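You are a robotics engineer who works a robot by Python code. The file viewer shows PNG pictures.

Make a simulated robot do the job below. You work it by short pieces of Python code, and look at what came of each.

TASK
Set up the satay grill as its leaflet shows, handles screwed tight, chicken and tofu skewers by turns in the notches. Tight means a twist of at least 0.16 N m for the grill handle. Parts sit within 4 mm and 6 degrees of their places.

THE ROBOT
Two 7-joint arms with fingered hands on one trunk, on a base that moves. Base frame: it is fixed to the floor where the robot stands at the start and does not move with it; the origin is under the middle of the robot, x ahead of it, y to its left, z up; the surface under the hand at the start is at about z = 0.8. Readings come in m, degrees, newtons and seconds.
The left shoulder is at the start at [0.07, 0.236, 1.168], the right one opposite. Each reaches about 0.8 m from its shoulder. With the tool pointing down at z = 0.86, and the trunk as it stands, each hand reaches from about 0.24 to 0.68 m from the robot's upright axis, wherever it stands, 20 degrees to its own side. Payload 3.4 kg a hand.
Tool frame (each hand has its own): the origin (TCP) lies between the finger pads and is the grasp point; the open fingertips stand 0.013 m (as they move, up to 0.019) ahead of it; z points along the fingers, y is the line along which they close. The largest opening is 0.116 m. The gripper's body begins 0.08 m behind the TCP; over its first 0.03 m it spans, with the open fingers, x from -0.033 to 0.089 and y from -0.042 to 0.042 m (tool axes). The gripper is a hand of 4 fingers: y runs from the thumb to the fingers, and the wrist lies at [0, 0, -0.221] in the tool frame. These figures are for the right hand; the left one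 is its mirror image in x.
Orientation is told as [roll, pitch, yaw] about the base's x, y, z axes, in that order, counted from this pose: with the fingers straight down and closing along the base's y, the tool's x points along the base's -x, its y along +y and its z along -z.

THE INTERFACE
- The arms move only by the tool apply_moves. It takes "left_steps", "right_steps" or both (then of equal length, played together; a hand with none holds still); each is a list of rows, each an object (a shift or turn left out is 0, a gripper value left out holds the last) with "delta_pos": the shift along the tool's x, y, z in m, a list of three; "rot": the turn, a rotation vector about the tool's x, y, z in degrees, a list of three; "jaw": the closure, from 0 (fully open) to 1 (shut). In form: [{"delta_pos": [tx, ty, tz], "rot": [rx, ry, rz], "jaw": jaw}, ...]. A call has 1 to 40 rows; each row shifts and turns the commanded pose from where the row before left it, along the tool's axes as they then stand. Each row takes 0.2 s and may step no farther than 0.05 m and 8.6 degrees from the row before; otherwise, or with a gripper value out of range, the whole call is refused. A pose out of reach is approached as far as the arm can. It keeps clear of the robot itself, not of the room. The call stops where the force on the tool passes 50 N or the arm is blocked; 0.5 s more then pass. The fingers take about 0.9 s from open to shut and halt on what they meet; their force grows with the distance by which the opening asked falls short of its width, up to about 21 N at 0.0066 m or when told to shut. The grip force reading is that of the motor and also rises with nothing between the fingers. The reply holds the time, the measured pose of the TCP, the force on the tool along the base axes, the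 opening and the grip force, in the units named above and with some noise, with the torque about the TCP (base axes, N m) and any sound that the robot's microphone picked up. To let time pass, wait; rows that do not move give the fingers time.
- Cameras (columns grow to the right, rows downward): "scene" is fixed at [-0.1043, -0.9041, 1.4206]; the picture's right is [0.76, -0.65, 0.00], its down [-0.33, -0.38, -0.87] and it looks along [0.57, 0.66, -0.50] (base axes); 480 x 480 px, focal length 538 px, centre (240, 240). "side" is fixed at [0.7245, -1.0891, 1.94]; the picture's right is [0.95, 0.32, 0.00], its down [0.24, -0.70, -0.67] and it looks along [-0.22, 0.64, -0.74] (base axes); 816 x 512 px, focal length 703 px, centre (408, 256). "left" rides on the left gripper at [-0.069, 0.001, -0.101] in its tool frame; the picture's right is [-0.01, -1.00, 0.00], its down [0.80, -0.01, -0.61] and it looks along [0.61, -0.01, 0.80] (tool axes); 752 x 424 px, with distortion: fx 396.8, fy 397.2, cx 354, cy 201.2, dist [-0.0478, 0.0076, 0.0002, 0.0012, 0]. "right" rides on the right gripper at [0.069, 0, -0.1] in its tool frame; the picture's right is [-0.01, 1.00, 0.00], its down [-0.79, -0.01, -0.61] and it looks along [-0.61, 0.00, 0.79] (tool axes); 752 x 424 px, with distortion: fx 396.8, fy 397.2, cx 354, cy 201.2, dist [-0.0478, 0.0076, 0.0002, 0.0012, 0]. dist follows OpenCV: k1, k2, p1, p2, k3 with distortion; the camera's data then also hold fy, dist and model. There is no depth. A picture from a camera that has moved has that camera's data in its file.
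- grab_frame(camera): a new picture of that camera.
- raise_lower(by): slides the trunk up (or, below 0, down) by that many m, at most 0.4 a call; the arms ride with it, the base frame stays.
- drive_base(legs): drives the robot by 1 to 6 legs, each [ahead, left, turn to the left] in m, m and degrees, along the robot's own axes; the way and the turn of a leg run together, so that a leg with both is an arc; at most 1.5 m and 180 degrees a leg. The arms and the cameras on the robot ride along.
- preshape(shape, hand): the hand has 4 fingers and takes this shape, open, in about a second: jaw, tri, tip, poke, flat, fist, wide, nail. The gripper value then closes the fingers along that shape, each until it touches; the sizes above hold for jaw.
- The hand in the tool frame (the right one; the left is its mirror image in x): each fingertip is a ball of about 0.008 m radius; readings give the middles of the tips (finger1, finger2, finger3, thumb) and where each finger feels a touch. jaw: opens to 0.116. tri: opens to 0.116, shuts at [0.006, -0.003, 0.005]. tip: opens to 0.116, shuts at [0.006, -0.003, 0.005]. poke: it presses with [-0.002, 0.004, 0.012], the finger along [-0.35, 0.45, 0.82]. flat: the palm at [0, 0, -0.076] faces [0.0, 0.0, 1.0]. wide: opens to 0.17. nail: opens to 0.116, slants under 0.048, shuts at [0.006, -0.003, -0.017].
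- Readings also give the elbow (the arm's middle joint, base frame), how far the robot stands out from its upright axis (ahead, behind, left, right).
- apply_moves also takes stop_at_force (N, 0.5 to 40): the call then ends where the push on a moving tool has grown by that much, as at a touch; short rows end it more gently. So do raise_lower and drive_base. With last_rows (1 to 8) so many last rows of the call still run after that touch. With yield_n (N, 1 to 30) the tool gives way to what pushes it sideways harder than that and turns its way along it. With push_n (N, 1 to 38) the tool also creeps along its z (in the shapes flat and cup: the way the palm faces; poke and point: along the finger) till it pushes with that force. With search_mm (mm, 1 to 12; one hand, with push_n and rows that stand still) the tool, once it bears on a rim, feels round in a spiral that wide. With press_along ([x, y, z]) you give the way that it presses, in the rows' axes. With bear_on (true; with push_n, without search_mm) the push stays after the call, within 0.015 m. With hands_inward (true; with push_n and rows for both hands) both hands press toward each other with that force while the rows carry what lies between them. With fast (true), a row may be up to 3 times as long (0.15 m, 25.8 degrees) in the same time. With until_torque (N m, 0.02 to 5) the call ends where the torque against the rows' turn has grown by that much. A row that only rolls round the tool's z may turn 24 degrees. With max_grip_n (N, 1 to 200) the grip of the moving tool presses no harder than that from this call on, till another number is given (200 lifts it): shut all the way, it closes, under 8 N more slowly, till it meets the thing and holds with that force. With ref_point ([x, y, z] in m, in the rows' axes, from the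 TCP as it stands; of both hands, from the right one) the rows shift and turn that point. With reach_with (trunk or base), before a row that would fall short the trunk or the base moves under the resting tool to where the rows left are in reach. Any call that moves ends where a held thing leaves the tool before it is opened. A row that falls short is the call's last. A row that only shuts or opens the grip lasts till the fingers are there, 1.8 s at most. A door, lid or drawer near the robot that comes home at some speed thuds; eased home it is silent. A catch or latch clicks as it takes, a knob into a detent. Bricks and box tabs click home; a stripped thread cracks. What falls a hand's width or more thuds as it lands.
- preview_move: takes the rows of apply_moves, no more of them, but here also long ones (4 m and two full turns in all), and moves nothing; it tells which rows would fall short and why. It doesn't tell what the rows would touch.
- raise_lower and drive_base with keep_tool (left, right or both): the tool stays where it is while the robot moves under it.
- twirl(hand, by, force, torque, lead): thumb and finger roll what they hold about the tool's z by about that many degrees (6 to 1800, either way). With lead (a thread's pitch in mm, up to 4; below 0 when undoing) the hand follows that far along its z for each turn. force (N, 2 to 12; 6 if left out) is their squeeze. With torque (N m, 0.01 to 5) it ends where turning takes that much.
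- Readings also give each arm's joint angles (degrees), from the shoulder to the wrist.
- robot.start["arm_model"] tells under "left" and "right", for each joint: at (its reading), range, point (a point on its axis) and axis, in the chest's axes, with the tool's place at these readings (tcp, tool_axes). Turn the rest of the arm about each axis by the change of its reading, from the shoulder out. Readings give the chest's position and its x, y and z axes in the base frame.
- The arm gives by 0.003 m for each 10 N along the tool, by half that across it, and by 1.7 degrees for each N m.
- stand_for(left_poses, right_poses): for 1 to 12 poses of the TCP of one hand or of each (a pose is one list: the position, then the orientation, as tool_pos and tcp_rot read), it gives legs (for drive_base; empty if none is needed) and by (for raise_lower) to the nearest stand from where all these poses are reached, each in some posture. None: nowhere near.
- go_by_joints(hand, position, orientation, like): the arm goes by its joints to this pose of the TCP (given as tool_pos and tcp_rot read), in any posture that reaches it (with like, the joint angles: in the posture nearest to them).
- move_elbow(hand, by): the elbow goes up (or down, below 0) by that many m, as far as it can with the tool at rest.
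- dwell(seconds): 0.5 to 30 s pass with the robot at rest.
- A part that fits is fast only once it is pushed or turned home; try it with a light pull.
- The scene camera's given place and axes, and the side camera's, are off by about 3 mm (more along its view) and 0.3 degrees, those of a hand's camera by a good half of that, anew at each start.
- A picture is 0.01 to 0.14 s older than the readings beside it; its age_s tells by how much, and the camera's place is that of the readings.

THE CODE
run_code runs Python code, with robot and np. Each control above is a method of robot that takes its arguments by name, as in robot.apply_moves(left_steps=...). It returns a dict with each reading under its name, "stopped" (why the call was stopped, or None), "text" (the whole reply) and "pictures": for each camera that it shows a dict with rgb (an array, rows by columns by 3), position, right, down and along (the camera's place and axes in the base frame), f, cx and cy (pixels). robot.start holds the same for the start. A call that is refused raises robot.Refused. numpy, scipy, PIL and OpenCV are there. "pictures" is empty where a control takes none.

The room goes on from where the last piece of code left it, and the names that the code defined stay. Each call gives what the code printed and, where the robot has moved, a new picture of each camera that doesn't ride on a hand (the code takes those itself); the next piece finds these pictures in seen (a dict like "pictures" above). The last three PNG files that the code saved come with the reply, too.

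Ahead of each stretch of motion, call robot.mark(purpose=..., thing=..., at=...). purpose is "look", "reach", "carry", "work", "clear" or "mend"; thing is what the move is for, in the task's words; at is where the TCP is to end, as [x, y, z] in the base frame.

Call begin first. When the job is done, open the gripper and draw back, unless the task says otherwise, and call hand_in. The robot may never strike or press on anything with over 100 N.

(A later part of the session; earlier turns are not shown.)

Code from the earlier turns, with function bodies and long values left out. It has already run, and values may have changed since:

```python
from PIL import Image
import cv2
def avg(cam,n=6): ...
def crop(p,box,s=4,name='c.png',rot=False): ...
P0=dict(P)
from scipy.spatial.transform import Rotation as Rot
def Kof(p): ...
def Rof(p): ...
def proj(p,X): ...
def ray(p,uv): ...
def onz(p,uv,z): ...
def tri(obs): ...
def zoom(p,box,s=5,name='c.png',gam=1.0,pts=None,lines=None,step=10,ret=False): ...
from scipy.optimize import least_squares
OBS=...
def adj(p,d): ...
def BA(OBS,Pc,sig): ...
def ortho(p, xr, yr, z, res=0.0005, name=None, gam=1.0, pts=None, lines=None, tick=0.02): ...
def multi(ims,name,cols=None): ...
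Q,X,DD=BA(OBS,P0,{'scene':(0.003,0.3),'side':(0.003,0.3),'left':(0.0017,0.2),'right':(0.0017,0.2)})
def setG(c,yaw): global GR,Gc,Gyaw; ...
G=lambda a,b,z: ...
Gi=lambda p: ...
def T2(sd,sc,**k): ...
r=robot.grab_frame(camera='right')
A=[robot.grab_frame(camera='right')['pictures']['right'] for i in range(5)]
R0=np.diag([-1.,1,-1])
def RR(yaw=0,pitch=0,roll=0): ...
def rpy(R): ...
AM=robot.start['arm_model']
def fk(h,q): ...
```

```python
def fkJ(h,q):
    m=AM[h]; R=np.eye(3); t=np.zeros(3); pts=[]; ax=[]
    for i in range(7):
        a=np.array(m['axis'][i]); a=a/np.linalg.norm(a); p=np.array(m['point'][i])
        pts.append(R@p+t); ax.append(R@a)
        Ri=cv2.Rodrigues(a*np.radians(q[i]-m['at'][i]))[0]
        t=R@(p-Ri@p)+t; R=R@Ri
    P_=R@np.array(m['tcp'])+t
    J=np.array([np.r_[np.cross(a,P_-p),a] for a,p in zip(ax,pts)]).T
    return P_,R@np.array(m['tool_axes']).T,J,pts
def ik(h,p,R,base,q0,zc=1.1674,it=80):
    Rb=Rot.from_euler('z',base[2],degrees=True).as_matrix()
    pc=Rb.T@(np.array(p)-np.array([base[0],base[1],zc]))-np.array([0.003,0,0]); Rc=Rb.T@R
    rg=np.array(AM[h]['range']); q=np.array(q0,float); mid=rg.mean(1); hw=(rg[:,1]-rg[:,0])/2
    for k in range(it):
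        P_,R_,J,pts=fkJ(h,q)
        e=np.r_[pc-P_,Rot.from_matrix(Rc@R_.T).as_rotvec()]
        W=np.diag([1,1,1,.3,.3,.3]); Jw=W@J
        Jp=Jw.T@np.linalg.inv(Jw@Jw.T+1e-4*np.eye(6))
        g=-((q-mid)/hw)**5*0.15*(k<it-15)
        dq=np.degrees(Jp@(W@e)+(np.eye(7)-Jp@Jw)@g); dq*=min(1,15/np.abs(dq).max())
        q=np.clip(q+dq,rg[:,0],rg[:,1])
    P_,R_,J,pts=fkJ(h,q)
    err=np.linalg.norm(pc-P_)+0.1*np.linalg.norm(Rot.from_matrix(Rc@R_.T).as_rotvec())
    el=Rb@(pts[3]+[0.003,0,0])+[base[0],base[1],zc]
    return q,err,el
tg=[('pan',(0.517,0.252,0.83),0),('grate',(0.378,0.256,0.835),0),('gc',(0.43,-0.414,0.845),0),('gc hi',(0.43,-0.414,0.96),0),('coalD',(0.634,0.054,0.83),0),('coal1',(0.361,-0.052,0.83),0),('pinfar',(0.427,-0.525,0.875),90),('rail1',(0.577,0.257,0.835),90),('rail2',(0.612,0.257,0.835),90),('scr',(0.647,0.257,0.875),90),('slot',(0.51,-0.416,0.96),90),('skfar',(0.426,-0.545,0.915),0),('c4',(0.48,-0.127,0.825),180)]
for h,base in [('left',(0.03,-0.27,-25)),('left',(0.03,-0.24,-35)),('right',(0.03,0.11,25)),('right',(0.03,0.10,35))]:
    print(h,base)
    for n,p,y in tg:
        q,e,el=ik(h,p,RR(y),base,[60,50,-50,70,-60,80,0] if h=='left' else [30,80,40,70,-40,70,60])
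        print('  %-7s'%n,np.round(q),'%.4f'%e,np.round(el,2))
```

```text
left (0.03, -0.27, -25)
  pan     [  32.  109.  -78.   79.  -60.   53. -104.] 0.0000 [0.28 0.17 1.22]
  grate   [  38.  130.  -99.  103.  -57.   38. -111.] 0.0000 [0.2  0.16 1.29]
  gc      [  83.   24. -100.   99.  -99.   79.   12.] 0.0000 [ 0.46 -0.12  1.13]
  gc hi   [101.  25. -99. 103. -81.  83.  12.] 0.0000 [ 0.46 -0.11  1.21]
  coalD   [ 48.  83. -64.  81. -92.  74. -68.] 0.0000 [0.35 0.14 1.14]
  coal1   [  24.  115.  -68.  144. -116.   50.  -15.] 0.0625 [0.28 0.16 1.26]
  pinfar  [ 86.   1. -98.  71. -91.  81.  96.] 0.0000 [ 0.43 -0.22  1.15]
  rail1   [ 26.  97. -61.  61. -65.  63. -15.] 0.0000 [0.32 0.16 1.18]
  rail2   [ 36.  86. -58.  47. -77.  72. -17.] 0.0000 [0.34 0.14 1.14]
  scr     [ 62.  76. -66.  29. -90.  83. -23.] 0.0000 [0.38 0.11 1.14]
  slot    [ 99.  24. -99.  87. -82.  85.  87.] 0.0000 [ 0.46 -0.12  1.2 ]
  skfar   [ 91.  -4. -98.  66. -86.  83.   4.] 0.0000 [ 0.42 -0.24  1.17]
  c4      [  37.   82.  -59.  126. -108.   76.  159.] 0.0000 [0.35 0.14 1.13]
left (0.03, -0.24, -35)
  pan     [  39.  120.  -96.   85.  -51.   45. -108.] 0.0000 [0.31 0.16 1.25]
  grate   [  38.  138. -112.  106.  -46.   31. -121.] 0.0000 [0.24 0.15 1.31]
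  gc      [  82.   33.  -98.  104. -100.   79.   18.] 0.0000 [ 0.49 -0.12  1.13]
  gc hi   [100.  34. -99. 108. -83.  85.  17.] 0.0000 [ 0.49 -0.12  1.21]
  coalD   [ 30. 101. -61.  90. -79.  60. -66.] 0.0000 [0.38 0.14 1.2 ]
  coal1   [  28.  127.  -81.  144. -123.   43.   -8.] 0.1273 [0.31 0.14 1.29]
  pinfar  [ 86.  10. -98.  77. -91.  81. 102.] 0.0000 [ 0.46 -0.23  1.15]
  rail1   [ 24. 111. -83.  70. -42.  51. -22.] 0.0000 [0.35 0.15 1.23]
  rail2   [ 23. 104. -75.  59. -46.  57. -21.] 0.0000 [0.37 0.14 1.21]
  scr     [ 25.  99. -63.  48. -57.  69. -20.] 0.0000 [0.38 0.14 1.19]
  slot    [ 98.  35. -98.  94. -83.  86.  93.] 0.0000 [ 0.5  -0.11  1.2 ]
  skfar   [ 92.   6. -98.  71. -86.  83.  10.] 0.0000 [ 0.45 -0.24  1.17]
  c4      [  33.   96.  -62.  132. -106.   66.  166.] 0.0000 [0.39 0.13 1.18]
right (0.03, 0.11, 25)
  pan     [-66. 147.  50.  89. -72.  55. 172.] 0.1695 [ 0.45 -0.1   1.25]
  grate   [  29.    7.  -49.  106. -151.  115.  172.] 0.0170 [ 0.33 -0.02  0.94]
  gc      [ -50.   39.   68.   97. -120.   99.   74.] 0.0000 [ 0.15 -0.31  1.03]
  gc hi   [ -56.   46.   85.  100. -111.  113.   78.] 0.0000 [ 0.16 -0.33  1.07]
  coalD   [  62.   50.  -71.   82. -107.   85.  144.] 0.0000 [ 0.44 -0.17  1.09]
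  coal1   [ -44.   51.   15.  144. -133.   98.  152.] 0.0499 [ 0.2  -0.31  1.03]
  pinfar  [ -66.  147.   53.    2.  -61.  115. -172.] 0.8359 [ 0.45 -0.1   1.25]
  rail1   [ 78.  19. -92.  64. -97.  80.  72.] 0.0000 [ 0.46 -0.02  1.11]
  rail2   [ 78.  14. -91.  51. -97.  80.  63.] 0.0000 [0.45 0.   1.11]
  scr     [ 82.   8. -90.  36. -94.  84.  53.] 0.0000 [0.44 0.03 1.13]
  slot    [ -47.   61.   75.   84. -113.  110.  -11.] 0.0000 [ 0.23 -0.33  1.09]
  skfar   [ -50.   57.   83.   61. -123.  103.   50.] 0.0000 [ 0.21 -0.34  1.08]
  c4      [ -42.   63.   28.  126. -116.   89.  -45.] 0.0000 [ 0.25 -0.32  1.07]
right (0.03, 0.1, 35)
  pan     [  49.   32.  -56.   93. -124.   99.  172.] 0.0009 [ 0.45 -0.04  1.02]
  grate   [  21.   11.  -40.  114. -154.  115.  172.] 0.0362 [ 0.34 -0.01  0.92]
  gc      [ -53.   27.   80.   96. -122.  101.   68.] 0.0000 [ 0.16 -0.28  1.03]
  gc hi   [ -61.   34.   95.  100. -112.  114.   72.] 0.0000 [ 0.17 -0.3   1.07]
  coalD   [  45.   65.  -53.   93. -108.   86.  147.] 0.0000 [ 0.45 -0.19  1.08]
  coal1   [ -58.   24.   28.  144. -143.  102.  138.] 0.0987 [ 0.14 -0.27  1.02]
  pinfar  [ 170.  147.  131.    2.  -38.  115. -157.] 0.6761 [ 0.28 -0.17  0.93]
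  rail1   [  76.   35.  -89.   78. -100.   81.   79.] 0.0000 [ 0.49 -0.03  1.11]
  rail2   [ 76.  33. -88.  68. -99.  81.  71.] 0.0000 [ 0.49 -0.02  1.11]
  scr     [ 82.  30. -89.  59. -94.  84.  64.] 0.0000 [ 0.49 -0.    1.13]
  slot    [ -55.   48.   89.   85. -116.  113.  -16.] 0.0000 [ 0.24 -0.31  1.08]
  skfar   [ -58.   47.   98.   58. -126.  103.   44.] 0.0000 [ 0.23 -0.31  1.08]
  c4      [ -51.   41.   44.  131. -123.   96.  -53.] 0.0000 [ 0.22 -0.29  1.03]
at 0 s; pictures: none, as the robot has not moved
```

```python
LOG=[]
def show(r,h=None):
    global LAST
    LAST=r; LOG.append(r)
    for hh in ([h] if h else ['left','right']):
        print(hh,'pos',r[hh+'_tool_pos'],'rot',r[hh+'_tcp_rot'],'F',r[hh+'_contact_force'],'T',r[hh+'_ft_torque'],'w',r[hh+'_grip_width'],'gf',r[hh+'_gripper_force'])
        print('  tips',r[hh+'_fingertips'],'q',r[hh+'_joint angles'])
    print('  clock',r['clock'],'stopped',r['stopped'],{k:v for k,v in r.items() if k not in robot.start and k!='pictures'})
robot.mark(purpose='reach',thing='grill handle',at=[0.436,-0.042,0.845])
r=robot.preshape(shape='tip',hand='right'); LAST=r
print(r['text'])
pr=avg('right',3); Image.fromarray(pr['rgb']).save('a.png')
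multi([zoom(avg('scene',3),(150,20,290,170),5,gam=0.7,ret=True),zoom(avg('side',3),(320,90,440,230),5,gam=0.7,ret=True)],'b.png')
```

```text
clock: 0.9
left_tool_pos: [0.4485, 0.1579, 1.0375]
left_tcp_rot: [0.0, 0.1, 0.0]
left_contact_force: [-0.4, -0.7, 0.0]
left_ft_torque: [-0.02, 0.04, -0.02]
left_grip_width: 0.1157
left_gripper_force: 0.1
left_shape: jaw
left_fingertips: [[-0.0197, 0.0658, 0.0055], [0.0181, 0.0662, 0.0053], [0.0193, -0.066, 0.0047], [-0.0189, -0.0666, 0.0054]]
left_joint angles: [77.1, 39.4, -58.2, 106.0, -93.6, 115.2, -27.0]
left_elbow: [0.292, 0.3917, 1.1331]
right_tool_pos: [0.3955, -0.2635, 1.1439]
right_tcp_rot: [0.1, 0.0, -0.1]
right_contact_force: [-0.1, 0.7, 0.0]
right_ft_torque: [0.0, 0.01, 0.01]
right_grip_width: 0.1159
right_gripper_force: 0.1
right_shape: tip
right_fingertips: [[0.0191, 0.0661, 0.005], [-0.0194, 0.0655, 0.0045], [-0.0192, -0.0661, 0.0053], [0.0193, -0.0657, 0.0049]]
right_joint angles: [-8.1, 137.5, 26.1, 110.0, -41.7, 84.6, 122.7]
right_elbow: [0.1232, -0.4097, 1.3737]
trunk travel left (down, up): [-0.675, 0.265]
robot x, y, heading: [0.0018, 0.0042, -0.0]
stands out: [0.543, 0.263, 0.465, 0.489]
chest position: [0.0031, -0.0, 1.1674]
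chest axes: [[1.0, 0.0, -0.0025], [0.0, 1.0, 0.0002], [0.0025, -0.0002, 1.0]]
at 1 s; pictures: scene, side, a.png, b.png
```

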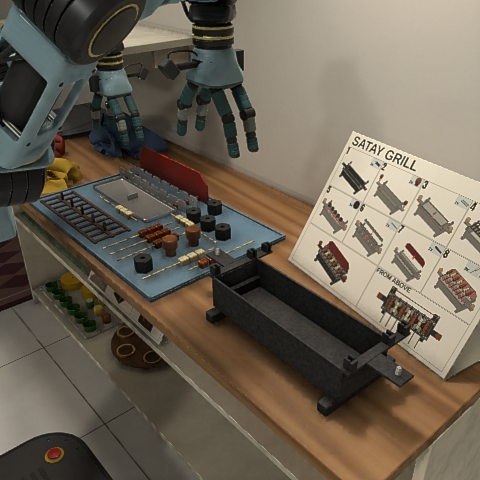

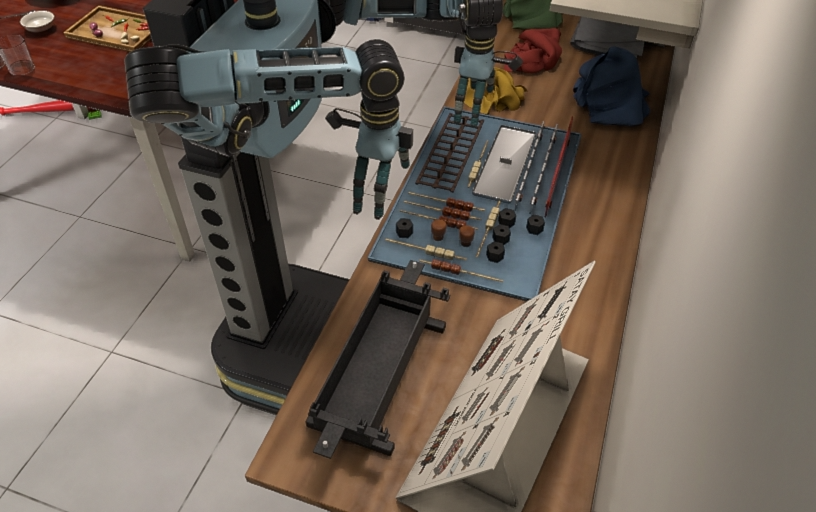

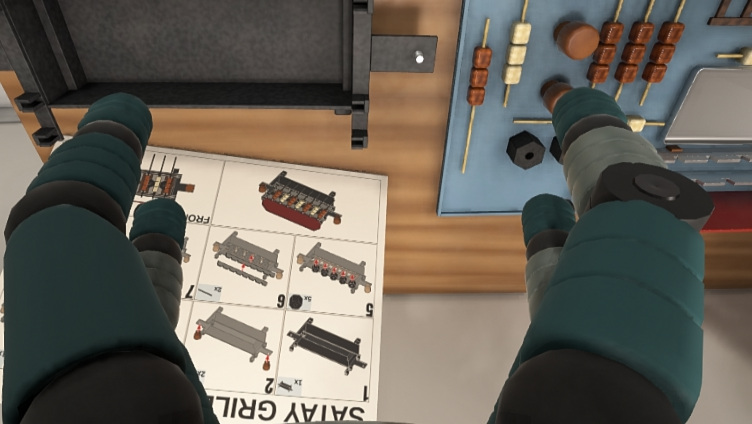

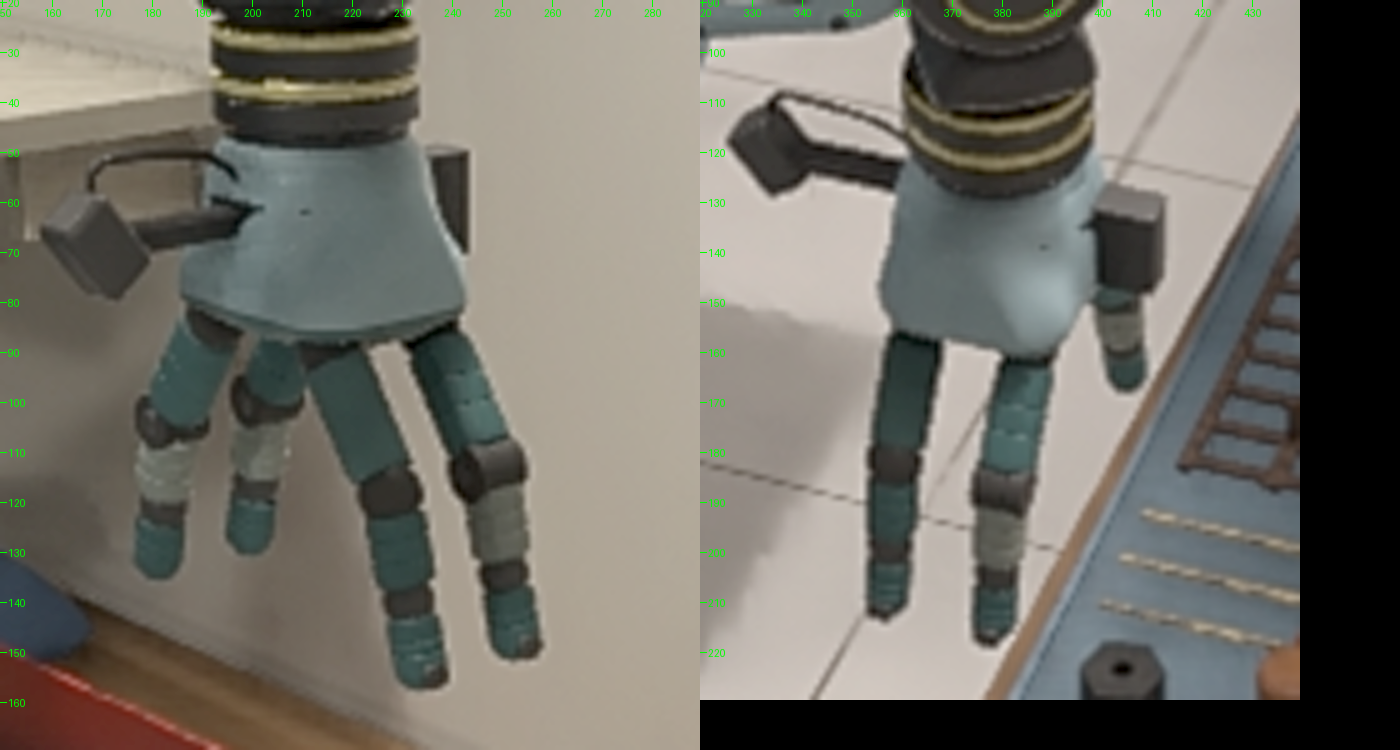

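```python
from scipy.spatial.transform import Slerp
def meas(h,r=None):
    r=r or LAST
    ro=r[h+'_tcp_rot']
    return np.array(r[h+'_tool_pos'],float),RR(ro[2],ro[1],ro[0])
CMD={}; JAW={'left':0.,'right':0.}
for h in('left','right'):
    a,b=meas(h,robot.start),meas(h,LAST); CMD[h]=((a[0]+b[0])/2,a[1])
def plan(h,wps,v=0.18,w=35.,blend=0.03,jaw=None,jspan=(0,1),nmin=1,ease=True,n=None):
    """wps: list of (pos,R or None). Smooth path -> rows"""
    p0,Rc=CMD[h]; ps=[p0]; Rs=[Rc]
    for p,R in wps:
        ps.append(np.array(p,float)); Rs.append(Rs[-1] if R is None else R)
    ps=np.array(ps); rot=Rot.from_matrix(np.array(Rs))
    seg=[max(np.linalg.norm(ps[i+1]-ps[i])/v,np.degrees((rot[i].inv()*rot[i+1]).magnitude())/w,1e-4) for i in range(len(ps)-1)]
    T=np.r_[0,np.cumsum(seg)]; sl=Slerp(T,rot)
    def pos(t):
        q=np.array([np.interp(t,T,ps[:,k]) for k in range(3)])
        for i in range(1,len(ps)-1):
            d1=np.linalg.norm(ps[i]-ps[i-1]); d2=np.linalg.norm(ps[i+1]-ps[i])
            if d1<1e-6 or d2<1e-6: continue
            b=min(blend,d1/2,d2/2); t1=T[i]-seg[i-1]*b/d1; t2=T[i]+seg[i]*b/d2
            if t1<t<t2:
                s=(t-t1)/(t2-t1); A=ps[i]+(ps[i-1]-ps[i])*b/d1; B=ps[i]+(ps[i+1]-ps[i])*b/d2
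                q=(1-s)**2*A+2*s*(1-s)*ps[i]+s*s*B
        return q
    N=n or max(nmin,int(np.ceil(T[-1]/0.2))+(2 if ease else 0))
    wt=np.ones(N)
    if ease and N>=5: wt[0]=wt[-1]=0.3; wt[1]=wt[-2]=0.7
    elif ease and N>=3: wt[0]=wt[-1]=0.5
    ts=np.minimum(np.cumsum(wt)/wt.sum()*T[-1],T[-1])
    rows=[]; p,R=p0,Rc
    for k,t in enumerate(ts):
        q=pos(t); Rq=sl([t]).as_matrix()[0]
        row={'delta_pos':(R.T@(q-p)).tolist(),'rot':np.degrees(Rot.from_matrix(R.T@Rq).as_rotvec()).tolist()}
        if jaw is not None:
            s=np.clip(((k+1)/N-jspan[0])/(jspan[1]-jspan[0]),0,1)
            if s>0: row['jaw']=float(JAW[h]+(jaw-JAW[h])*s)
        rows.append(row); p,R=q,Rq
    return rows,(p,R)
def run(h,rows,end,quiet=False,**kw):
    r=None
    for i in range(0,len(rows),40):
        r=robot.apply_moves(**{h+'_steps':rows[i:i+40]},**kw)
        if r['stopped']: break
    for row in rows:
        if 'jaw' in row: JAW[h]=row['jaw']
    show(r,h)
    if r['stopped'] or 'push_n' in kw or 'yield_n' in kw: CMD[h]=meas(h,r); print('  text:',[l for l in r['text'].split('\n') if not l.startswith(('left_','right_','trunk','robot x','stands','chest','clock'))])
    else:
        CMD[h]=end; m=meas(h,r)
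        print('  err mm',(m[0]-end[0])*1000,'deg',np.degrees(Rot.from_matrix(m[1]@end[1].T).as_rotvec()))
    return r
def go(h,wps,v=0.18,w=35.,blend=0.03,jaw=None,jspan=(0,1),nmin=1,ease=True,check=True,still=0,**kw):
    rows,end=plan(h,wps,v,w,blend,jaw,jspan,nmin,ease)
    if check:
        pv=robot.preview_move(**{h+'_steps':rows[:40]})
        global PV; PV=pv
        if check=='only': print(pv['text']); return
        if 'short' in pv['text'] and 'no row' not in pv['text'].lower(): print('PREVIEW',pv['text']); return
    rows+= [{'delta_pos':[0,0,0]}]*still
    return run(h,rows,end,**kw)
go('right',[((0.436,-0.042,0.93),RR(0))],jaw=0.55,check='only'); print(PV.keys())
```

```text
right hand would fall short: row 9, 10, 11 (row 9: joint 1, 2 at its end (1 is at the shoulder); short by 0.035 m and 0.0 degrees; another posture of the arm reaches the last pose; with reach_with the robot looks for a place from which the rows are in reach)
right fingertips at the last pose, as now bent (base frame): [[0.415, 0.024, 0.926], [0.453, 0.024, 0.926], [0.453, -0.108, 0.925], [0.415, -0.108, 0.925]]
dict_keys(['stopped', 'text', 'right hand would fall short', 'right fingertips at the last pose, as now bent (base frame)', 'pictures'])
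at 1 s; pictures: scene, side
```

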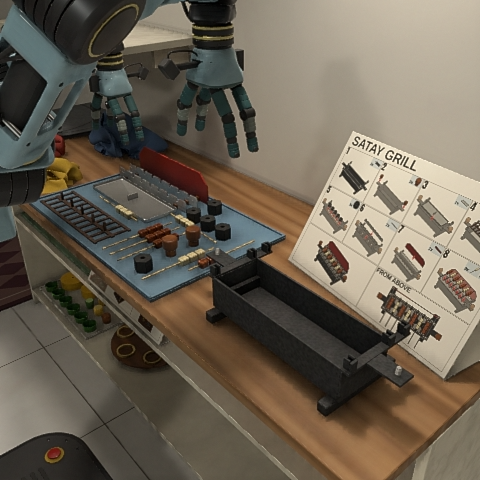

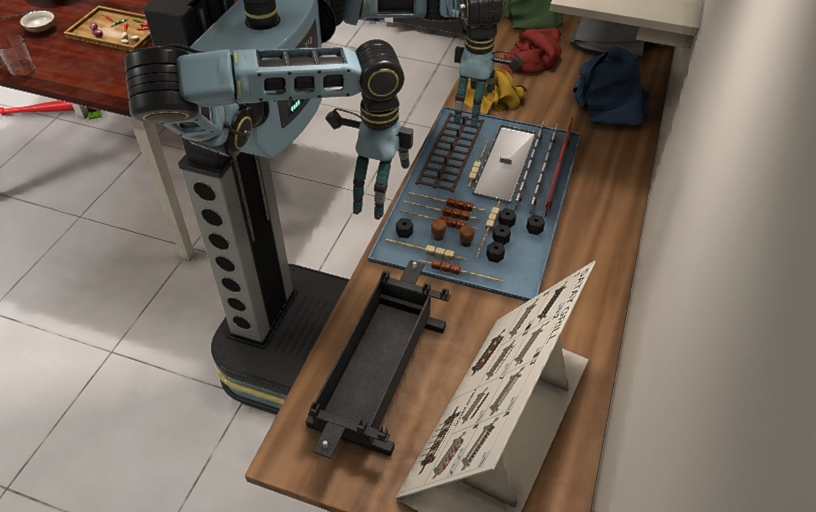

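```python
qs=np.array(LAST['right_joint angles'])
for q0 in ([70,30,-70,90,-100,85,150],[40,40,-40,90,-120,100,150],[100,25,-100,90,-80,75,150]):
    q,e,el=ik('right',(0.436,-0.042,0.96),RR(0),(0,0,0),q0); print(np.round(q),e,el)
    for s in np.linspace(0,1,7):
        p,R,J,pts=fkJ('right',qs+(q-qs)*s); print('   ',np.round(p+[0.003,0,1.1674],3),np.round(rpy(R)),np.round(pts[3]+[0.003,0,1.1674],2))
print()
for base in [(0,0,0),(0,0.05,0),(0,0.1,0),(0,0,15),(0.03,0,25)]:
  for zc in (1.1674,1.08):
    out=[]
    for p in [(0.436,-0.042,0.835),(0.4995,-0.039,0.835),(0.436,-0.207,0.91),(0.424,-0.621,0.91)]:
        q,e,el=ik('right',p,RR(0),base,qs,zc); out.append((round(e,3),np.round(q[[0,1,6]]).tolist()))
    print(base,zc,out)
```

```text
[ 106.   24. -105.  100.  -77.   79.  163.] 5.134634400387858e-16 [ 0.3238 -0.3209  1.2315]
    [ 0.392 -0.263  1.145] [ 0. -0. -0.] [ 0.12 -0.41  1.37]
    [ 0.396 -0.352  1.134] [ 16.  -2. -22.] [ 0.07 -0.47  1.3 ]
    [ 0.408 -0.359  1.078] [ 29.   6. -30.] [ 0.08 -0.51  1.21]
    [ 0.436 -0.283  1.027] [ 36.  15. -26.] [ 0.13 -0.5   1.14]
    [ 0.448 -0.166  1.003] [ 35.  17. -15.] [ 0.22 -0.46  1.12]
    [ 0.435 -0.07   0.984] [22. 13. -6.] [ 0.29 -0.4   1.16]
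    [ 0.436 -0.042  0.96 ] [-0.  0.  0.] [ 0.32 -0.32  1.23]
[ 102.   24. -101.  100.  -80.   82.  164.] 5.854497547690212e-16 [ 0.3257 -0.3237  1.2188]
    [ 0.392 -0.263  1.145] [ 0. -0. -0.] [ 0.12 -0.41  1.37]
    [ 0.395 -0.353  1.133] [ 15.  -2. -21.] [ 0.07 -0.47  1.3 ]
    [ 0.406 -0.363  1.077] [ 28.   6. -30.] [ 0.08 -0.51  1.21]
    [ 0.433 -0.291  1.024] [ 34.  15. -27.] [ 0.13 -0.5   1.14]
    [ 0.447 -0.177  0.998] [ 33.  17. -16.] [ 0.21 -0.47  1.12]
    [ 0.437 -0.079  0.981] [21. 12. -7.] [ 0.29 -0.4   1.15]
    [ 0.436 -0.042  0.96 ] [-0.  0.  0.] [ 0.33 -0.32  1.22]
[ 110.   22. -110.  100.  -73.   75.  162.] 7.306926487166173e-16 [ 0.3201 -0.3153  1.2505]
    [ 0.392 -0.263  1.145] [ 0. -0. -0.] [ 0.12 -0.41  1.37]
    [ 0.397 -0.351  1.134] [ 17.  -2. -22.] [ 0.07 -0.48  1.3 ]
    [ 0.411 -0.353  1.079] [ 32.   6. -30.] [ 0.08 -0.51  1.21]
    [ 0.44  -0.27   1.033] [ 39.  15. -25.] [ 0.14 -0.5   1.14]
    [ 0.448 -0.148  1.011] [ 37.  18. -13.] [ 0.22 -0.46  1.13]
    [ 0.431 -0.056  0.989] [23. 13. -5.] [ 0.29 -0.4   1.17]
    [ 0.436 -0.042  0.96 ] [ 0. -0.  0.] [ 0.32 -0.32  1.25]

(0, 0, 0) 1.1674 [(0.163, [-66.0, 147.0, 166.0]), (0.211, [-66.0, 147.0, 155.0]), (0.0, [-51.0, 141.0, 142.0]), (0.0, [-44.0, 116.0, 65.0])]
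(0, 0, 0) 1.08 [(0.101, [-66.0, 147.0, 164.0]), (0.154, [-66.0, 147.0, 153.0]), (0.0, [-40.0, 139.0, 138.0]), (0.0, [-30.0, 117.0, 66.0])]
(0, 0.05, 0) 1.1674 [(0.103, [-66.0, 147.0, 161.0]), (0.157, [-66.0, 147.0, 149.0]), (0.0, [-46.0, 135.0, 135.0]), (0.0, [-62.0, 122.0, 49.0])]
(0, 0.05, 0) 1.08 [(0.033, [-66.0, 147.0, 159.0]), (0.093, [-66.0, 147.0, 148.0]), (0.0, [-34.0, 133.0, 131.0]), (0.0, [-49.0, 122.0, 51.0])]
(0, 0.1, 0) 1.1674 [(0.042, [-66.0, 147.0, 156.0]), (0.104, [-66.0, 147.0, 144.0]), (0.0, [-41.0, 130.0, 126.0]), (0.175, [-66.0, 124.0, 35.0])]
(0, 0.1, 0) 1.08 [(0.001, [-57.0, 147.0, 151.0]), (0.031, [-66.0, 147.0, 143.0]), (0.0, [-29.0, 128.0, 123.0]), (0.023, [-59.0, 123.0, 41.0])]
(0, 0, 15) 1.1674 [(0.007, [-66.0, 147.0, 172.0]), (0.045, [-66.0, 147.0, 160.0]), (0.0, [-24.0, 123.0, 147.0]), (0.0, [30.0, 109.0, 64.0])]
(0, 0, 15) 1.08 [(0.0, [-50.0, 147.0, 167.0]), (0.002, [-58.0, 147.0, 157.0]), (0.0, [-8.0, 126.0, 140.0]), (0.0, [27.0, 116.0, 63.0])]
(0.03, 0, 25) 1.1674 [(0.026, [-63.0, 129.0, 172.0]), (0.0, [-56.0, 142.0, 171.0]), (0.0, [18.0, 121.0, 149.0]), (0.0, [50.0, 124.0, 56.0])]
(0.03, 0, 25) 1.08 [(0.001, [-31.0, 146.0, 172.0]), (0.0, [-39.0, 139.0, 164.0]), (0.0, [32.0, 127.0, 141.0]), (0.0, [50.0, 130.0, 57.0])]
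at 1 s; pictures: none, as the robot has not moved
```

```python
robot.mark(purpose='reach',thing='grill handle',at=[0.436,-0.042,0.838])
r=robot.go_by_joints(hand='right',position=[0.436,-0.042,0.965],orientation=[0,0,10],like=[100,24,-100,100,-80,82,154])
show(r,'right'); CMD['right']=(np.array([0.436,-0.042,0.965]),RR(10))
HP=[]
def snap(h,n=3,name='a.png'):
    p=avg(h,n); p['tool']=meas(h); p['hand']=h; HP.append(p)
    if name: Image.fromarray(p['rgb']).save(name)
    return p
p=snap('right')
```

```text
right pos [0.4364, -0.0423, 0.9634] rot [-0.1, 0.3, 10.0] F [-0.7, 0.3, 0.0] T [0.02, -0.02, 0.0] w 0.1159 gf 0.2
  tips [[0.0191, 0.0661, 0.005], [-0.0194, 0.0655, 0.0045], [-0.0192, -0.0661, 0.0053], [0.0193, -0.0657, 0.0049]] q [101.2, 25.0, -99.0, 100.9, -80.7, 84.1, 154.7]
  clock 5.5 stopped None {}
at 6 s; pictures: scene, side, a.png
```

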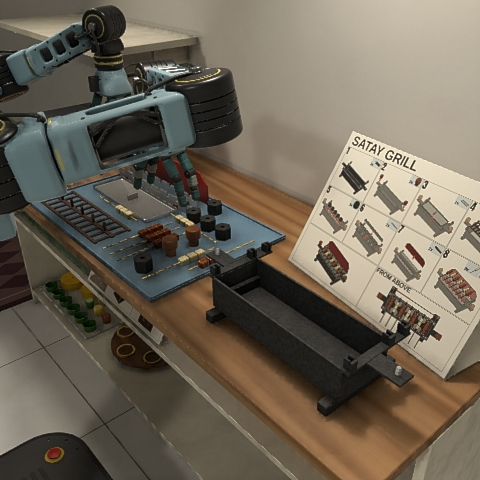

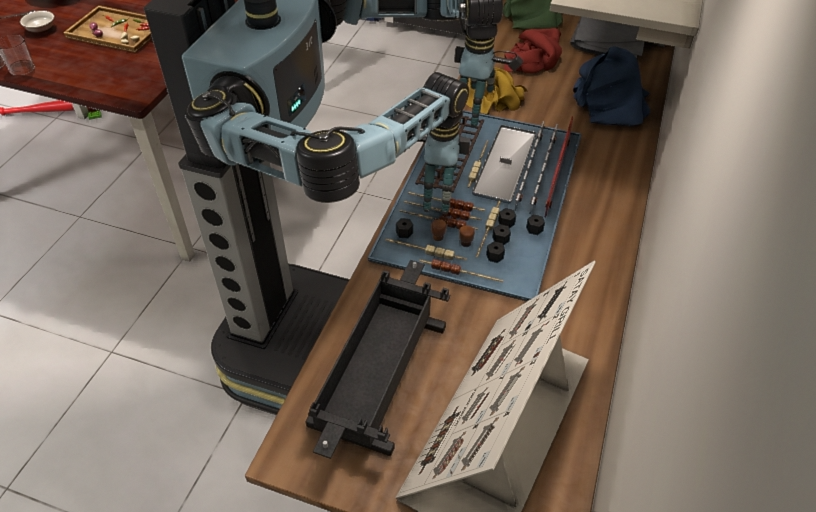

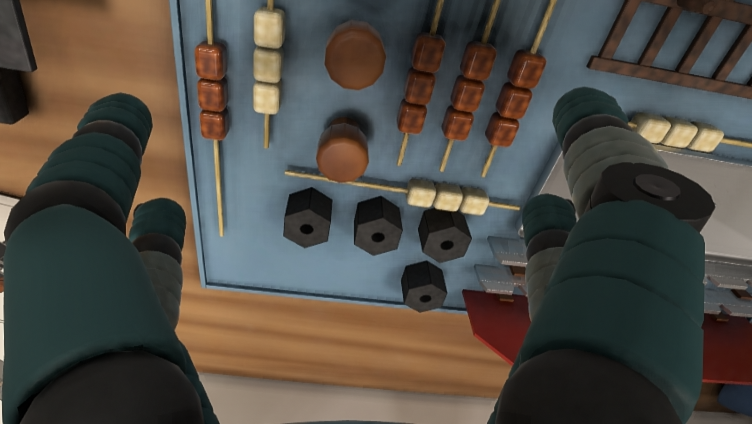

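```python
p1=HP[-1]
zoom(p1,(180,0,540,320),4,'a.png',0.7,step=20)
```

```text
at 6 s; pictures: a.png
```

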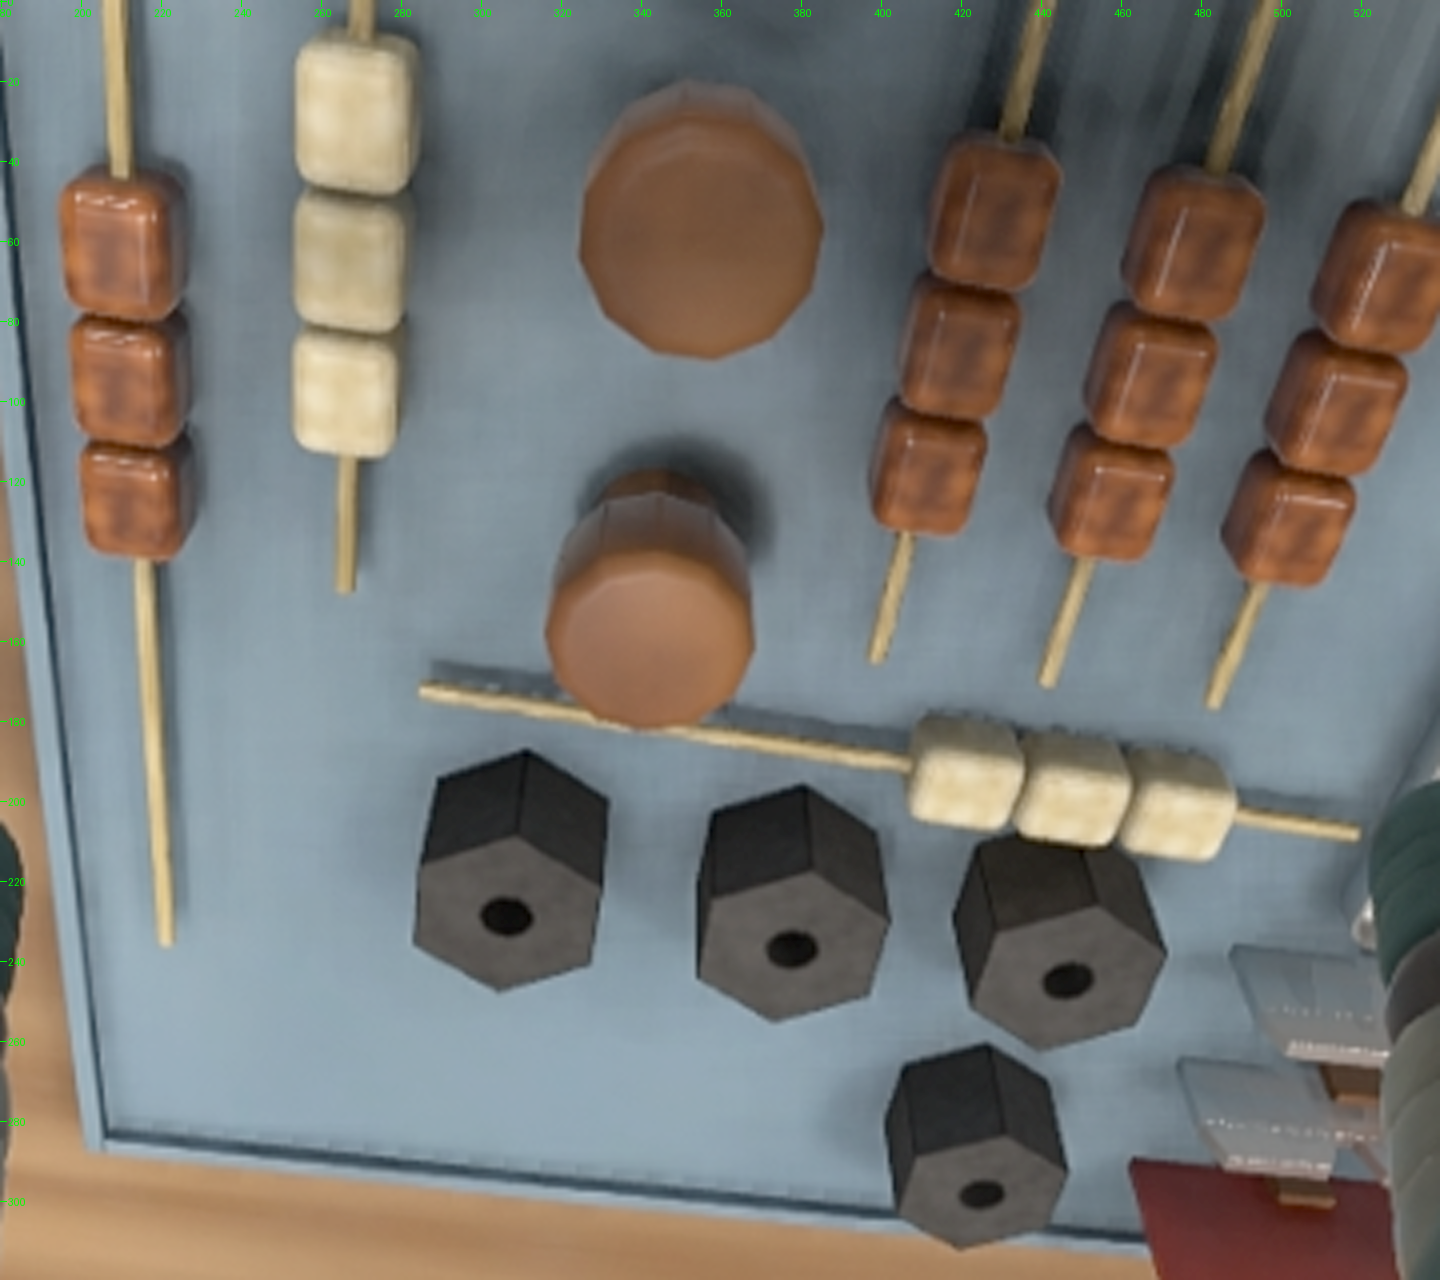

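```python
PIC={'scene':P0['scene'],'side':P0['side'],'left':P0['left'],'right':P0['right'],'r1':p1}
CAMOF={'scene':'scene','side':'side','left':'left','right':'right','r1':'right'}
def zz(x0,y0,s): return lambda X_,Y_:(x0+(X_+0.5)/s-0.5,y0+(Y_+0.5)/s-0.5)
f=zz(180,0,4)
for n,uv in {'coalC':(507,916),'coalB':(792,949),'coalA':(1067,980),'coalD':(981,1194),'c4L':(166,944),'t1S':(346,591),'c2S':(1047,686),'c1S':(1213,708),'t2L':(420,690),'t2S':(1359,834)}.items(): OBS[n]['r1']=f(*uv)
OBS['c3S']={'r1':f(877,662),'side':(477.2,228.2)}
def adjc(p,d):
    # offset in the camera's own axes
    q=dict(p); R=Rof(p); q['position']=p['position']+d[:3]@R
    q['right'],q['down'],q['along']=cv2.Rodrigues(np.array(d[3:]))[0].T@R; return q
SIG={'scene':(0.003,0.3),'side':(0.003,0.3),'left':(0.0015,0.18),'right':(0.0015,0.18)}
def BA2(verbose=True,extra=None):
    global OFF,Q,X
    cams=list(SIG); names=[n for n in OBS if len(OBS[n])>1]
    hp=[k for k in PIC if CAMOF[k] in('left','right')]
    X0=np.array([tri([(PIC[c],uv) for c,uv in OBS[n].items()])[0] for n in names])
    idx={k:[(i,OBS[n][k]) for i,n in enumerate(names) if k in OBS[n]] for k in PIC}
    nc=6*len(cams); nh=6*len(hp)
    def mk(x):
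        off={c:x[6*i:6*i+6] for i,c in enumerate(cams)}
        return off,{k:adjc(PIC[k],off[CAMOF[k]]+(x[nc+6*hp.index(k):nc+6*hp.index(k)+6] if k in hp else 0)) for k in PIC}
    def res(x):
        off,Qq=mk(x); Xx=x[nc+nh:].reshape(-1,3); r=[]
        for k in PIC:
            if idx[k]: r.append(((proj(Qq[k],Xx[[i for i,_ in idx[k]]])-np.array([u for _,u in idx[k]]))/0.4).ravel())
        for c in cams: r.append(np.r_[off[c][:3]/SIG[c][0],off[c][3:]/np.radians(SIG[c][1])])
        r.append((x[nc:nc+nh].reshape(-1,6)/np.array([.0003]*3+[np.radians(.06)]*3)).ravel())
        if extra: r.append(extra(off,dict(zip(names,Xx))))
        return np.concatenate(r)
    s=least_squares(res,np.r_[np.zeros(nc+nh),X0.ravel()],loss='soft_l1',x_scale=0.01)
    OFF,Q=mk(s.x); X=dict(zip(names,s.x[nc+nh:].reshape(-1,3)))
    for c in cams: print(c,OFF[c][:3]*1000,np.degrees(OFF[c][3:]))
    if verbose:
        for n in names: print(n,np.round(X[n]*1000,1),[(c,np.round(proj(Q[c],X[n])[0]-uv,1).tolist()) for c,uv in OBS[n].items() if np.abs(proj(Q[c],X[n])[0]-uv).max()>0.45])
BA2()
def cor(p,c=None): return adjc(p,OFF[c or p['hand']])
def circ(c,r,z,n=25): t=np.linspace(0,2*np.pi,n); return np.c_[c[0]+r*np.cos(t),c[1]+r*np.sin(t),np.full(n,z)]
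L=[circ(X[h],r_,z) for h in('h1','h2') for r_,z in((0.016,0.847),(0.011,0.811))]
multi([zoom(Q['r1'],(300,0,400,200),5,gam=0.7,lines=L,ret=True),zoom(Q['scene'],(155,215,210,265),12,gam=0.7,lines=L,ret=True),zoom(Q['left'],(570,0,670,90),6,gam=0.7,lines=L,ret=True)],'a.png')
```

```text
scene [-1.6577 -0.5662  1.7142] [ 0.1567 -0.141   0.1048]
side [-0.3197 -0.2839 -4.309 ] [-0.0827  0.0141 -0.239 ]
left [ 0.5434 -0.2063  0.5091] [ 0.0097 -0.0138  0.0434]
right [1.1158 0.1864 0.0672] [-0.087  -0.0034  0.1592]
coal1 [361.8 -51.7 839.5] []
coalA [570.5  54.2 838.7] []
coalB [570.8  -0.8 839.1] []
coalC [571.4 -55.8 838.8] []
coalD [635.4  54.6 839.3] []
studL [ 436.4 -206.7  899.8] []
studR [ 424.1 -621.4  899.2] []
h1 [436.9 -41.3 851.6] []
h2 [500.6 -38.5 851.7] []
c1L [330.5  66.7 819.9] []
c1S [515.6  69.  820.2] []
c2L [330.9  35.5 819.9] []
c2S [515.5  36.7 820.7] [('side', [0.7, 0.0]), ('scene', [-0.1, -0.5])]
c3L [331.2   3.4 819.4] []
t1L [331.6 -92.9 820. ] []
t1S [517.1 -91.1 819.6] []
c4S [ 421.9 -127.6  819.4] []
c4L [ 606.5 -126.   820.9] [('side', [0.5, -0.1]), ('scene', [0.2, -0.6])]
t2S [540.1 109.1 819.3] []
t2L [535.8 -76.9 819.6] []
t3L [456.3 315.9 819.9] []
t3S [458.3 131.4 819.2] []
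earL_n [ 421.  -191.1  887.2] [('side', [-0.6, -0.0])]
earR_n [ 408.9 -636.7  886. ] []
earR_f [ 439.6 -637.1  885.8] []
floor_fL [ 484.2 -276.3  828.5] []
ledge_fL [ 484.7 -275.6  847.8] [('scene', [0.5, -0.1])]
slot_nL [ 393.7 -250.4  903. ] []
slot_mL [ 478.4 -252.6  902.2] []
slot_fL [ 515.4 -253.4  902.5] []
slot_nR [ 383.5 -575.1  902.4] []
slot_mR [ 468.5 -578.5  903.4] []
slot_fR [ 505.5 -579.2  903.4] [('scene', [-0.6, -0.1])]
earL_f [ 452.6 -191.2  886.5] []
foot_fL [ 523.7 -268.5  821.1] []
c3S [515.3   4.6 821.4] []
at 6 s; pictures: a.png
```

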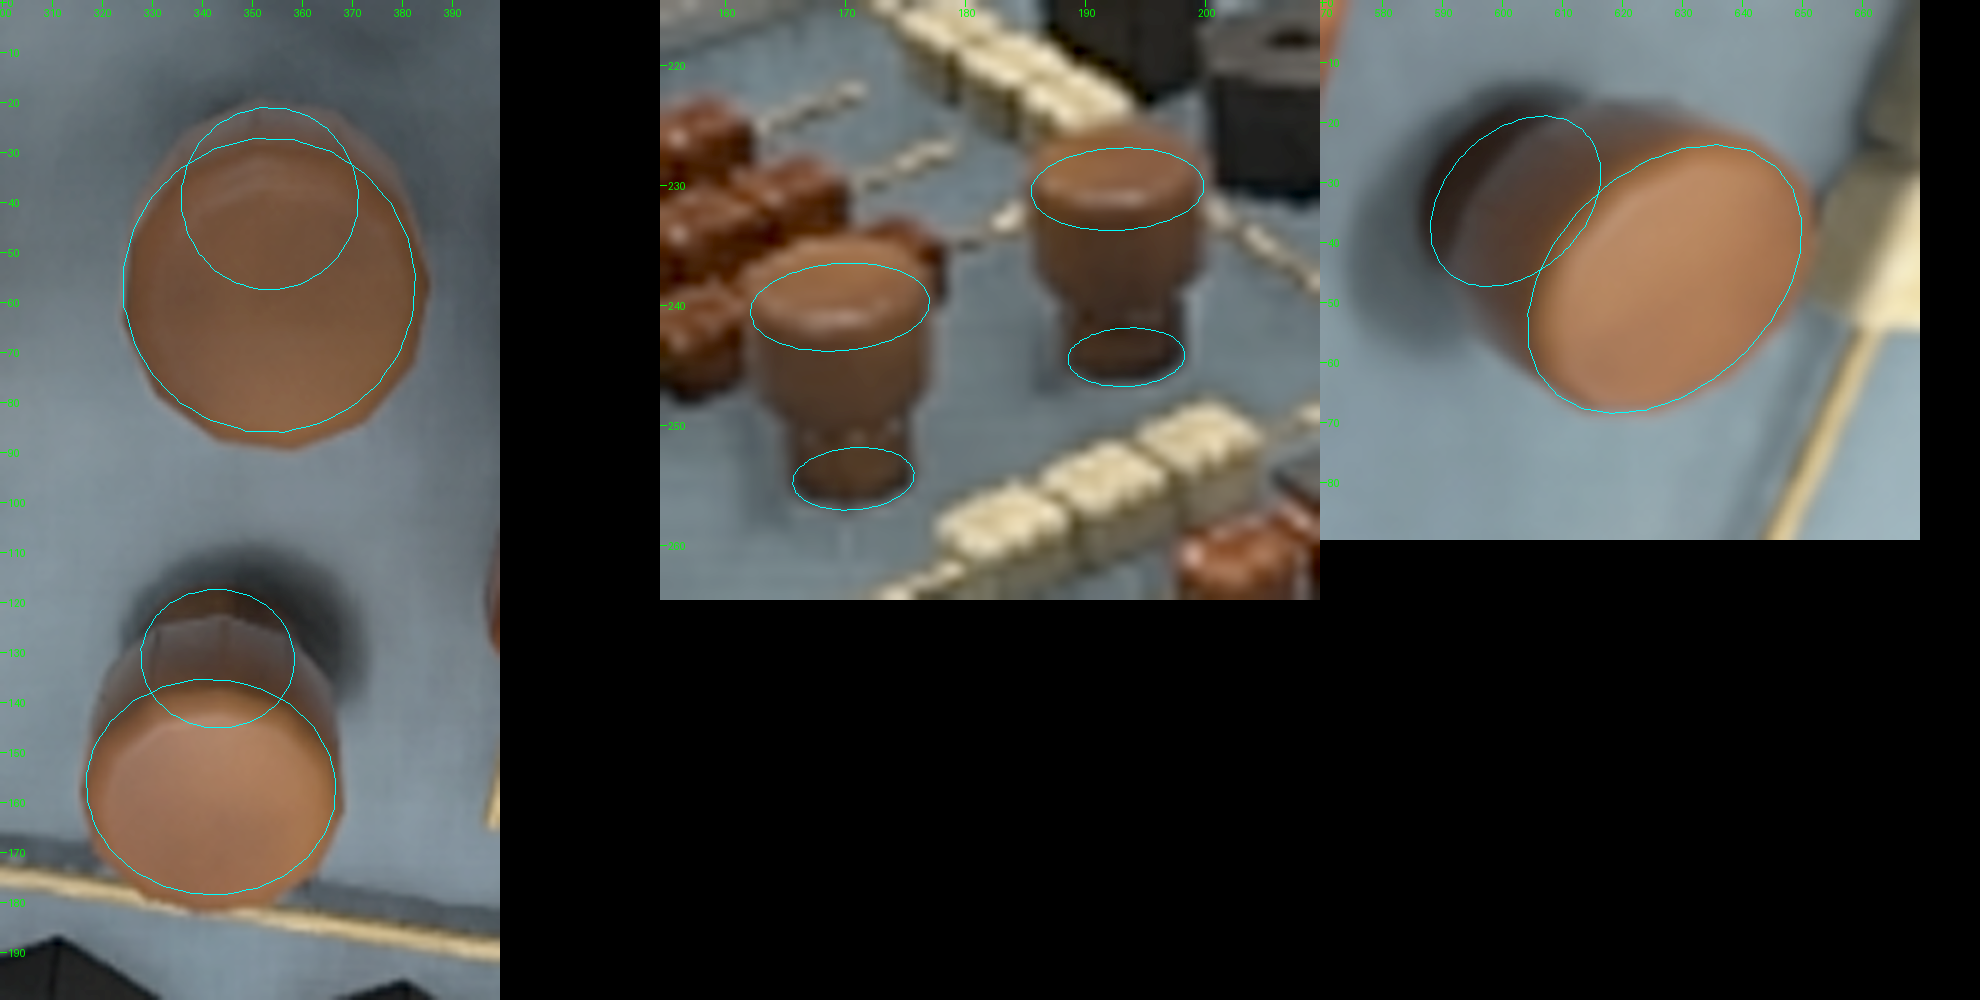

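```python
def go(h,wps,v=0.18,w=35.,blend=0.03,jaw=None,jspan=(0,1),nmin=1,ease=True,check=True,still=0,**kw):
    rows,end=plan(h,wps,v,w,blend,jaw,jspan,nmin,ease)
    if check:
        pv=robot.preview_move(**{h+'_steps':rows[:40]})
        s=str(pv.get(h+' hand would fall short',''))
        if check=='only': print(len(rows),pv['text']); return
        if 'row' in s and 'short by' in s: print('PREVIEW',pv['text']); raise RuntimeError('short')
    rows+= [{'delta_pos':[0,0,0]}]*still
    return run(h,rows,end,**kw)
CMD['right']=meas('right')
go('right',[((0.4378,-0.0405,0.88),RR(5))],v=0.1,jaw=0.62,check='only')
r=go('right',[((0.4378,-0.0405,0.88),RR(5))],v=0.1,jaw=0.62)
p=snap('right')
```

```text
7 every row is in reach
right fingertips at the last pose, as now bent (base frame): [[0.413, 0.024, 0.877], [0.451, 0.027, 0.877], [0.463, -0.104, 0.876], [0.425, -0.108, 0.876]]
right pos [0.4364, -0.0402, 0.8816] rot [0.0, 0.1, 5.2] F [-0.2, -0.3, 0.1] T [0.0, 0.02, 0.0] w 0.0375 gf 0.1
  tips [[0.0196, 0.0237, 0.0027], [-0.0191, 0.0246, 0.0033], [-0.0198, -0.0235, 0.0031], [0.0191, -0.0255, 0.0038]] q [93.4, 23.2, -105.0, 99.3, -89.2, 76.0, 160.4]
  clock 7.6 stopped None {"right joints allow a turn about the tool's z of": [10.0, -330.0]}
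  err mm [-1.4  0.3  1.6] deg [-0.0089  0.0996  0.2   ]
at 8 s; pictures: scene, side, a.png
```

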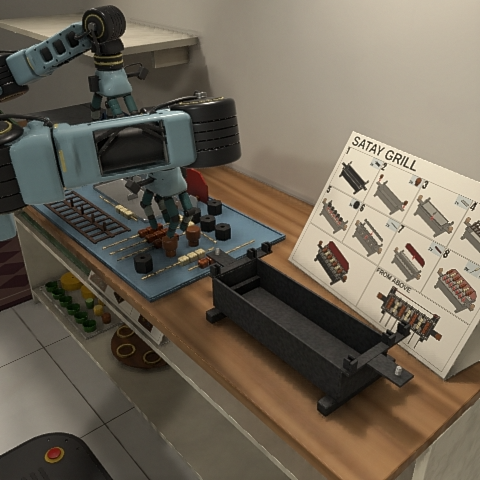

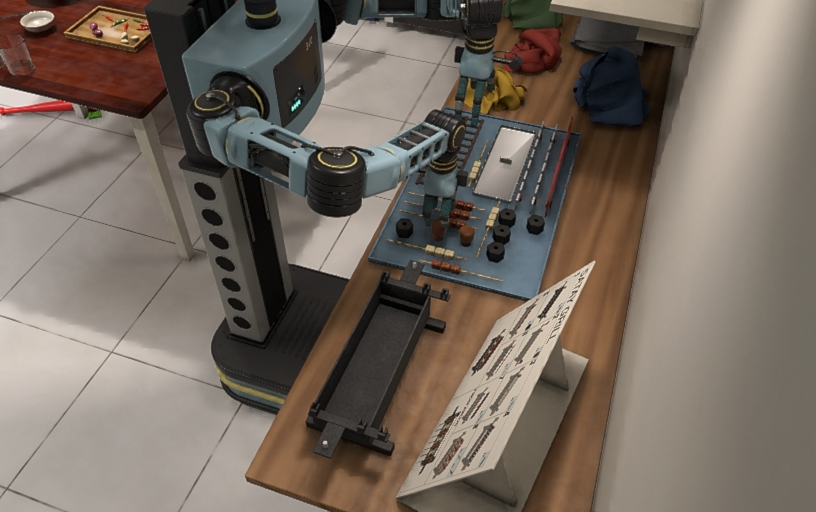

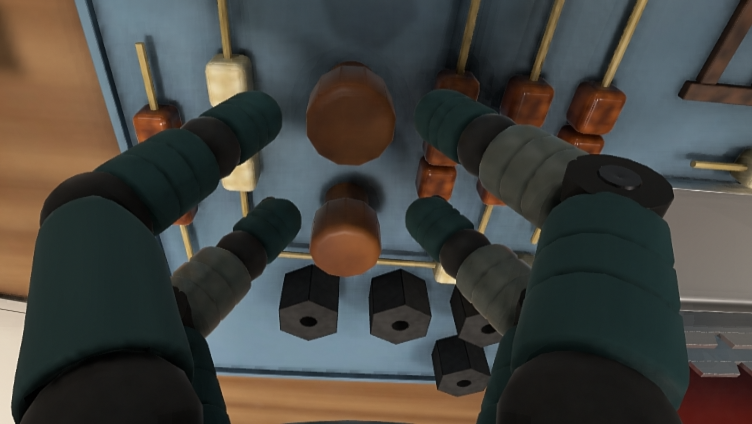

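```python
CMD['right']=(np.array([0.4370,-0.0402,0.8816]),CMD['right'][1])
r=go('right',[((0.4378,-0.0405,0.843),None)],v=0.06,jaw=0.66)
def grip(h,jaw=1.0,n=None,**kw):
    if n is not None: kw['max_grip_n']=n
    return run(h,[{'jaw':jaw}],CMD[h],**kw)
p=snap('right',name='a.png')
r=grip('right',1.0,12); print(r['text'])
p=snap('right',name='b.png')
```

```text
right pos [0.4389, -0.0405, 0.8433] rot [0.0, 0.1, 5.2] F [0.1, 0.3, 0.0] T [-0.01, 0.01, 0.02] w 0.0397 gf 0.1
  tips [[0.0192, 0.0279, 0.0052], [-0.0187, 0.0281, 0.0046], [-0.019, -0.0288, 0.0048], [0.0187, -0.028, 0.0049]] q [89.5, 21.9, -107.5, 96.7, -92.8, 72.5, 160.1]
  clock 9.4 stopped None {"right joints allow a turn about the tool's z of": [10.0, -330.0]}
  err mm [1.1 0.  0.3] deg [-0.0089  0.0996  0.2   ]
right pos [0.4391, -0.0405, 0.8431] rot [0.0, 0.1, 5.2] F [-0.7, -0.3, -0.7] T [0.01, 0.01, 0.03] w 0.0075 gf 8.3
  tips [[0.0194, 0.0128, 0.0044], [-0.0187, 0.0135, 0.0041], [-0.019, -0.0102, 0.0036], [0.0192, -0.0087, 0.0033]] q [89.5, 21.9, -107.5, 96.7, -92.9, 72.4, 160.1]
  clock 11.1 stopped None {'left_mean force': [-0.11, -0.03, 0.14], 'right_mean force': [0.04, 0.22, 0.12], 'right_touch': [[0.0135, 0.0099, 0.0035], [-0.0145, 0.0104, 0.0044], [-0.0139, -0.0067, 0.0044], [0.0155, -0.0054, 0.004]], "right joints allow a turn about the tool's z of": [10.0, -330.0]}
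  err mm [1.3 0.  0.1] deg [-0.0089  0.0996  0.2   ]
clock: 11.1
left_tool_pos: [0.4469, 0.1593, 1.0382]
left_tcp_rot: [0.0, 0.1, 0.0]
left_contact_force: [-0.2, 0.7, 0.1]
left_mean force: [-0.11, -0.03, 0.14]
left_ft_torque: [0.01, -0.03, -0.01]
left_grip_width: 0.1157
left_gripper_force: 0.1
left_shape: jaw
left_fingertips: [[-0.0197, 0.0658, 0.0055], [0.0181, 0.0662, 0.0053], [0.0193, -0.066, 0.0047], [-0.0189, -0.0666, 0.0054]]
left_joint angles: [77.1, 39.5, -58.2, 106.2, -93.6, 115.1, -26.9]
left_elbow: [0.292, 0.3917, 1.1331]
right_tool_pos: [0.4391, -0.0405, 0.8431]
right_tcp_rot: [0.0, 0.1, 5.2]
right_contact_force: [-0.7, -0.3, -0.7]
right_mean force: [0.04, 0.22, 0.12]
right_ft_torque: [0.01, 0.01, 0.03]
right_grip_width: 0.0075
right_gripper_force: 8.3
right_shape: tip
right_fingertips: [[0.0194, 0.0128, 0.0044], [-0.0187, 0.0135, 0.0041], [-0.019, -0.0102, 0.0036], [0.0192, -0.0087, 0.0033]]
right_touch: [[0.0135, 0.0099, 0.0035], [-0.0145, 0.0104, 0.0044], [-0.0139, -0.0067, 0.0044], [0.0155, -0.0054, 0.004]]
right_joint angles: [89.5, 21.9, -107.5, 96.7, -92.9, 72.4, 160.1]
right_elbow: [0.3341, -0.3132, 1.1583]
right joints allow a turn about the tool's z of: [10.0, -330.0]
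trunk travel left (down, up): [-0.675, 0.265]
robot x, y, heading: [0.0018, 0.0042, -0.0]
stands out: [0.543, 0.263, 0.466, 0.379]
chest position: [0.0036, -0.0001, 1.1693]
chest axes: [[1.0, 0.0, -0.0031], [0.0, 1.0, -0.0005], [0.0031, 0.0005, 1.0]]
at 11 s; pictures: scene, side, a.png, b.png
```

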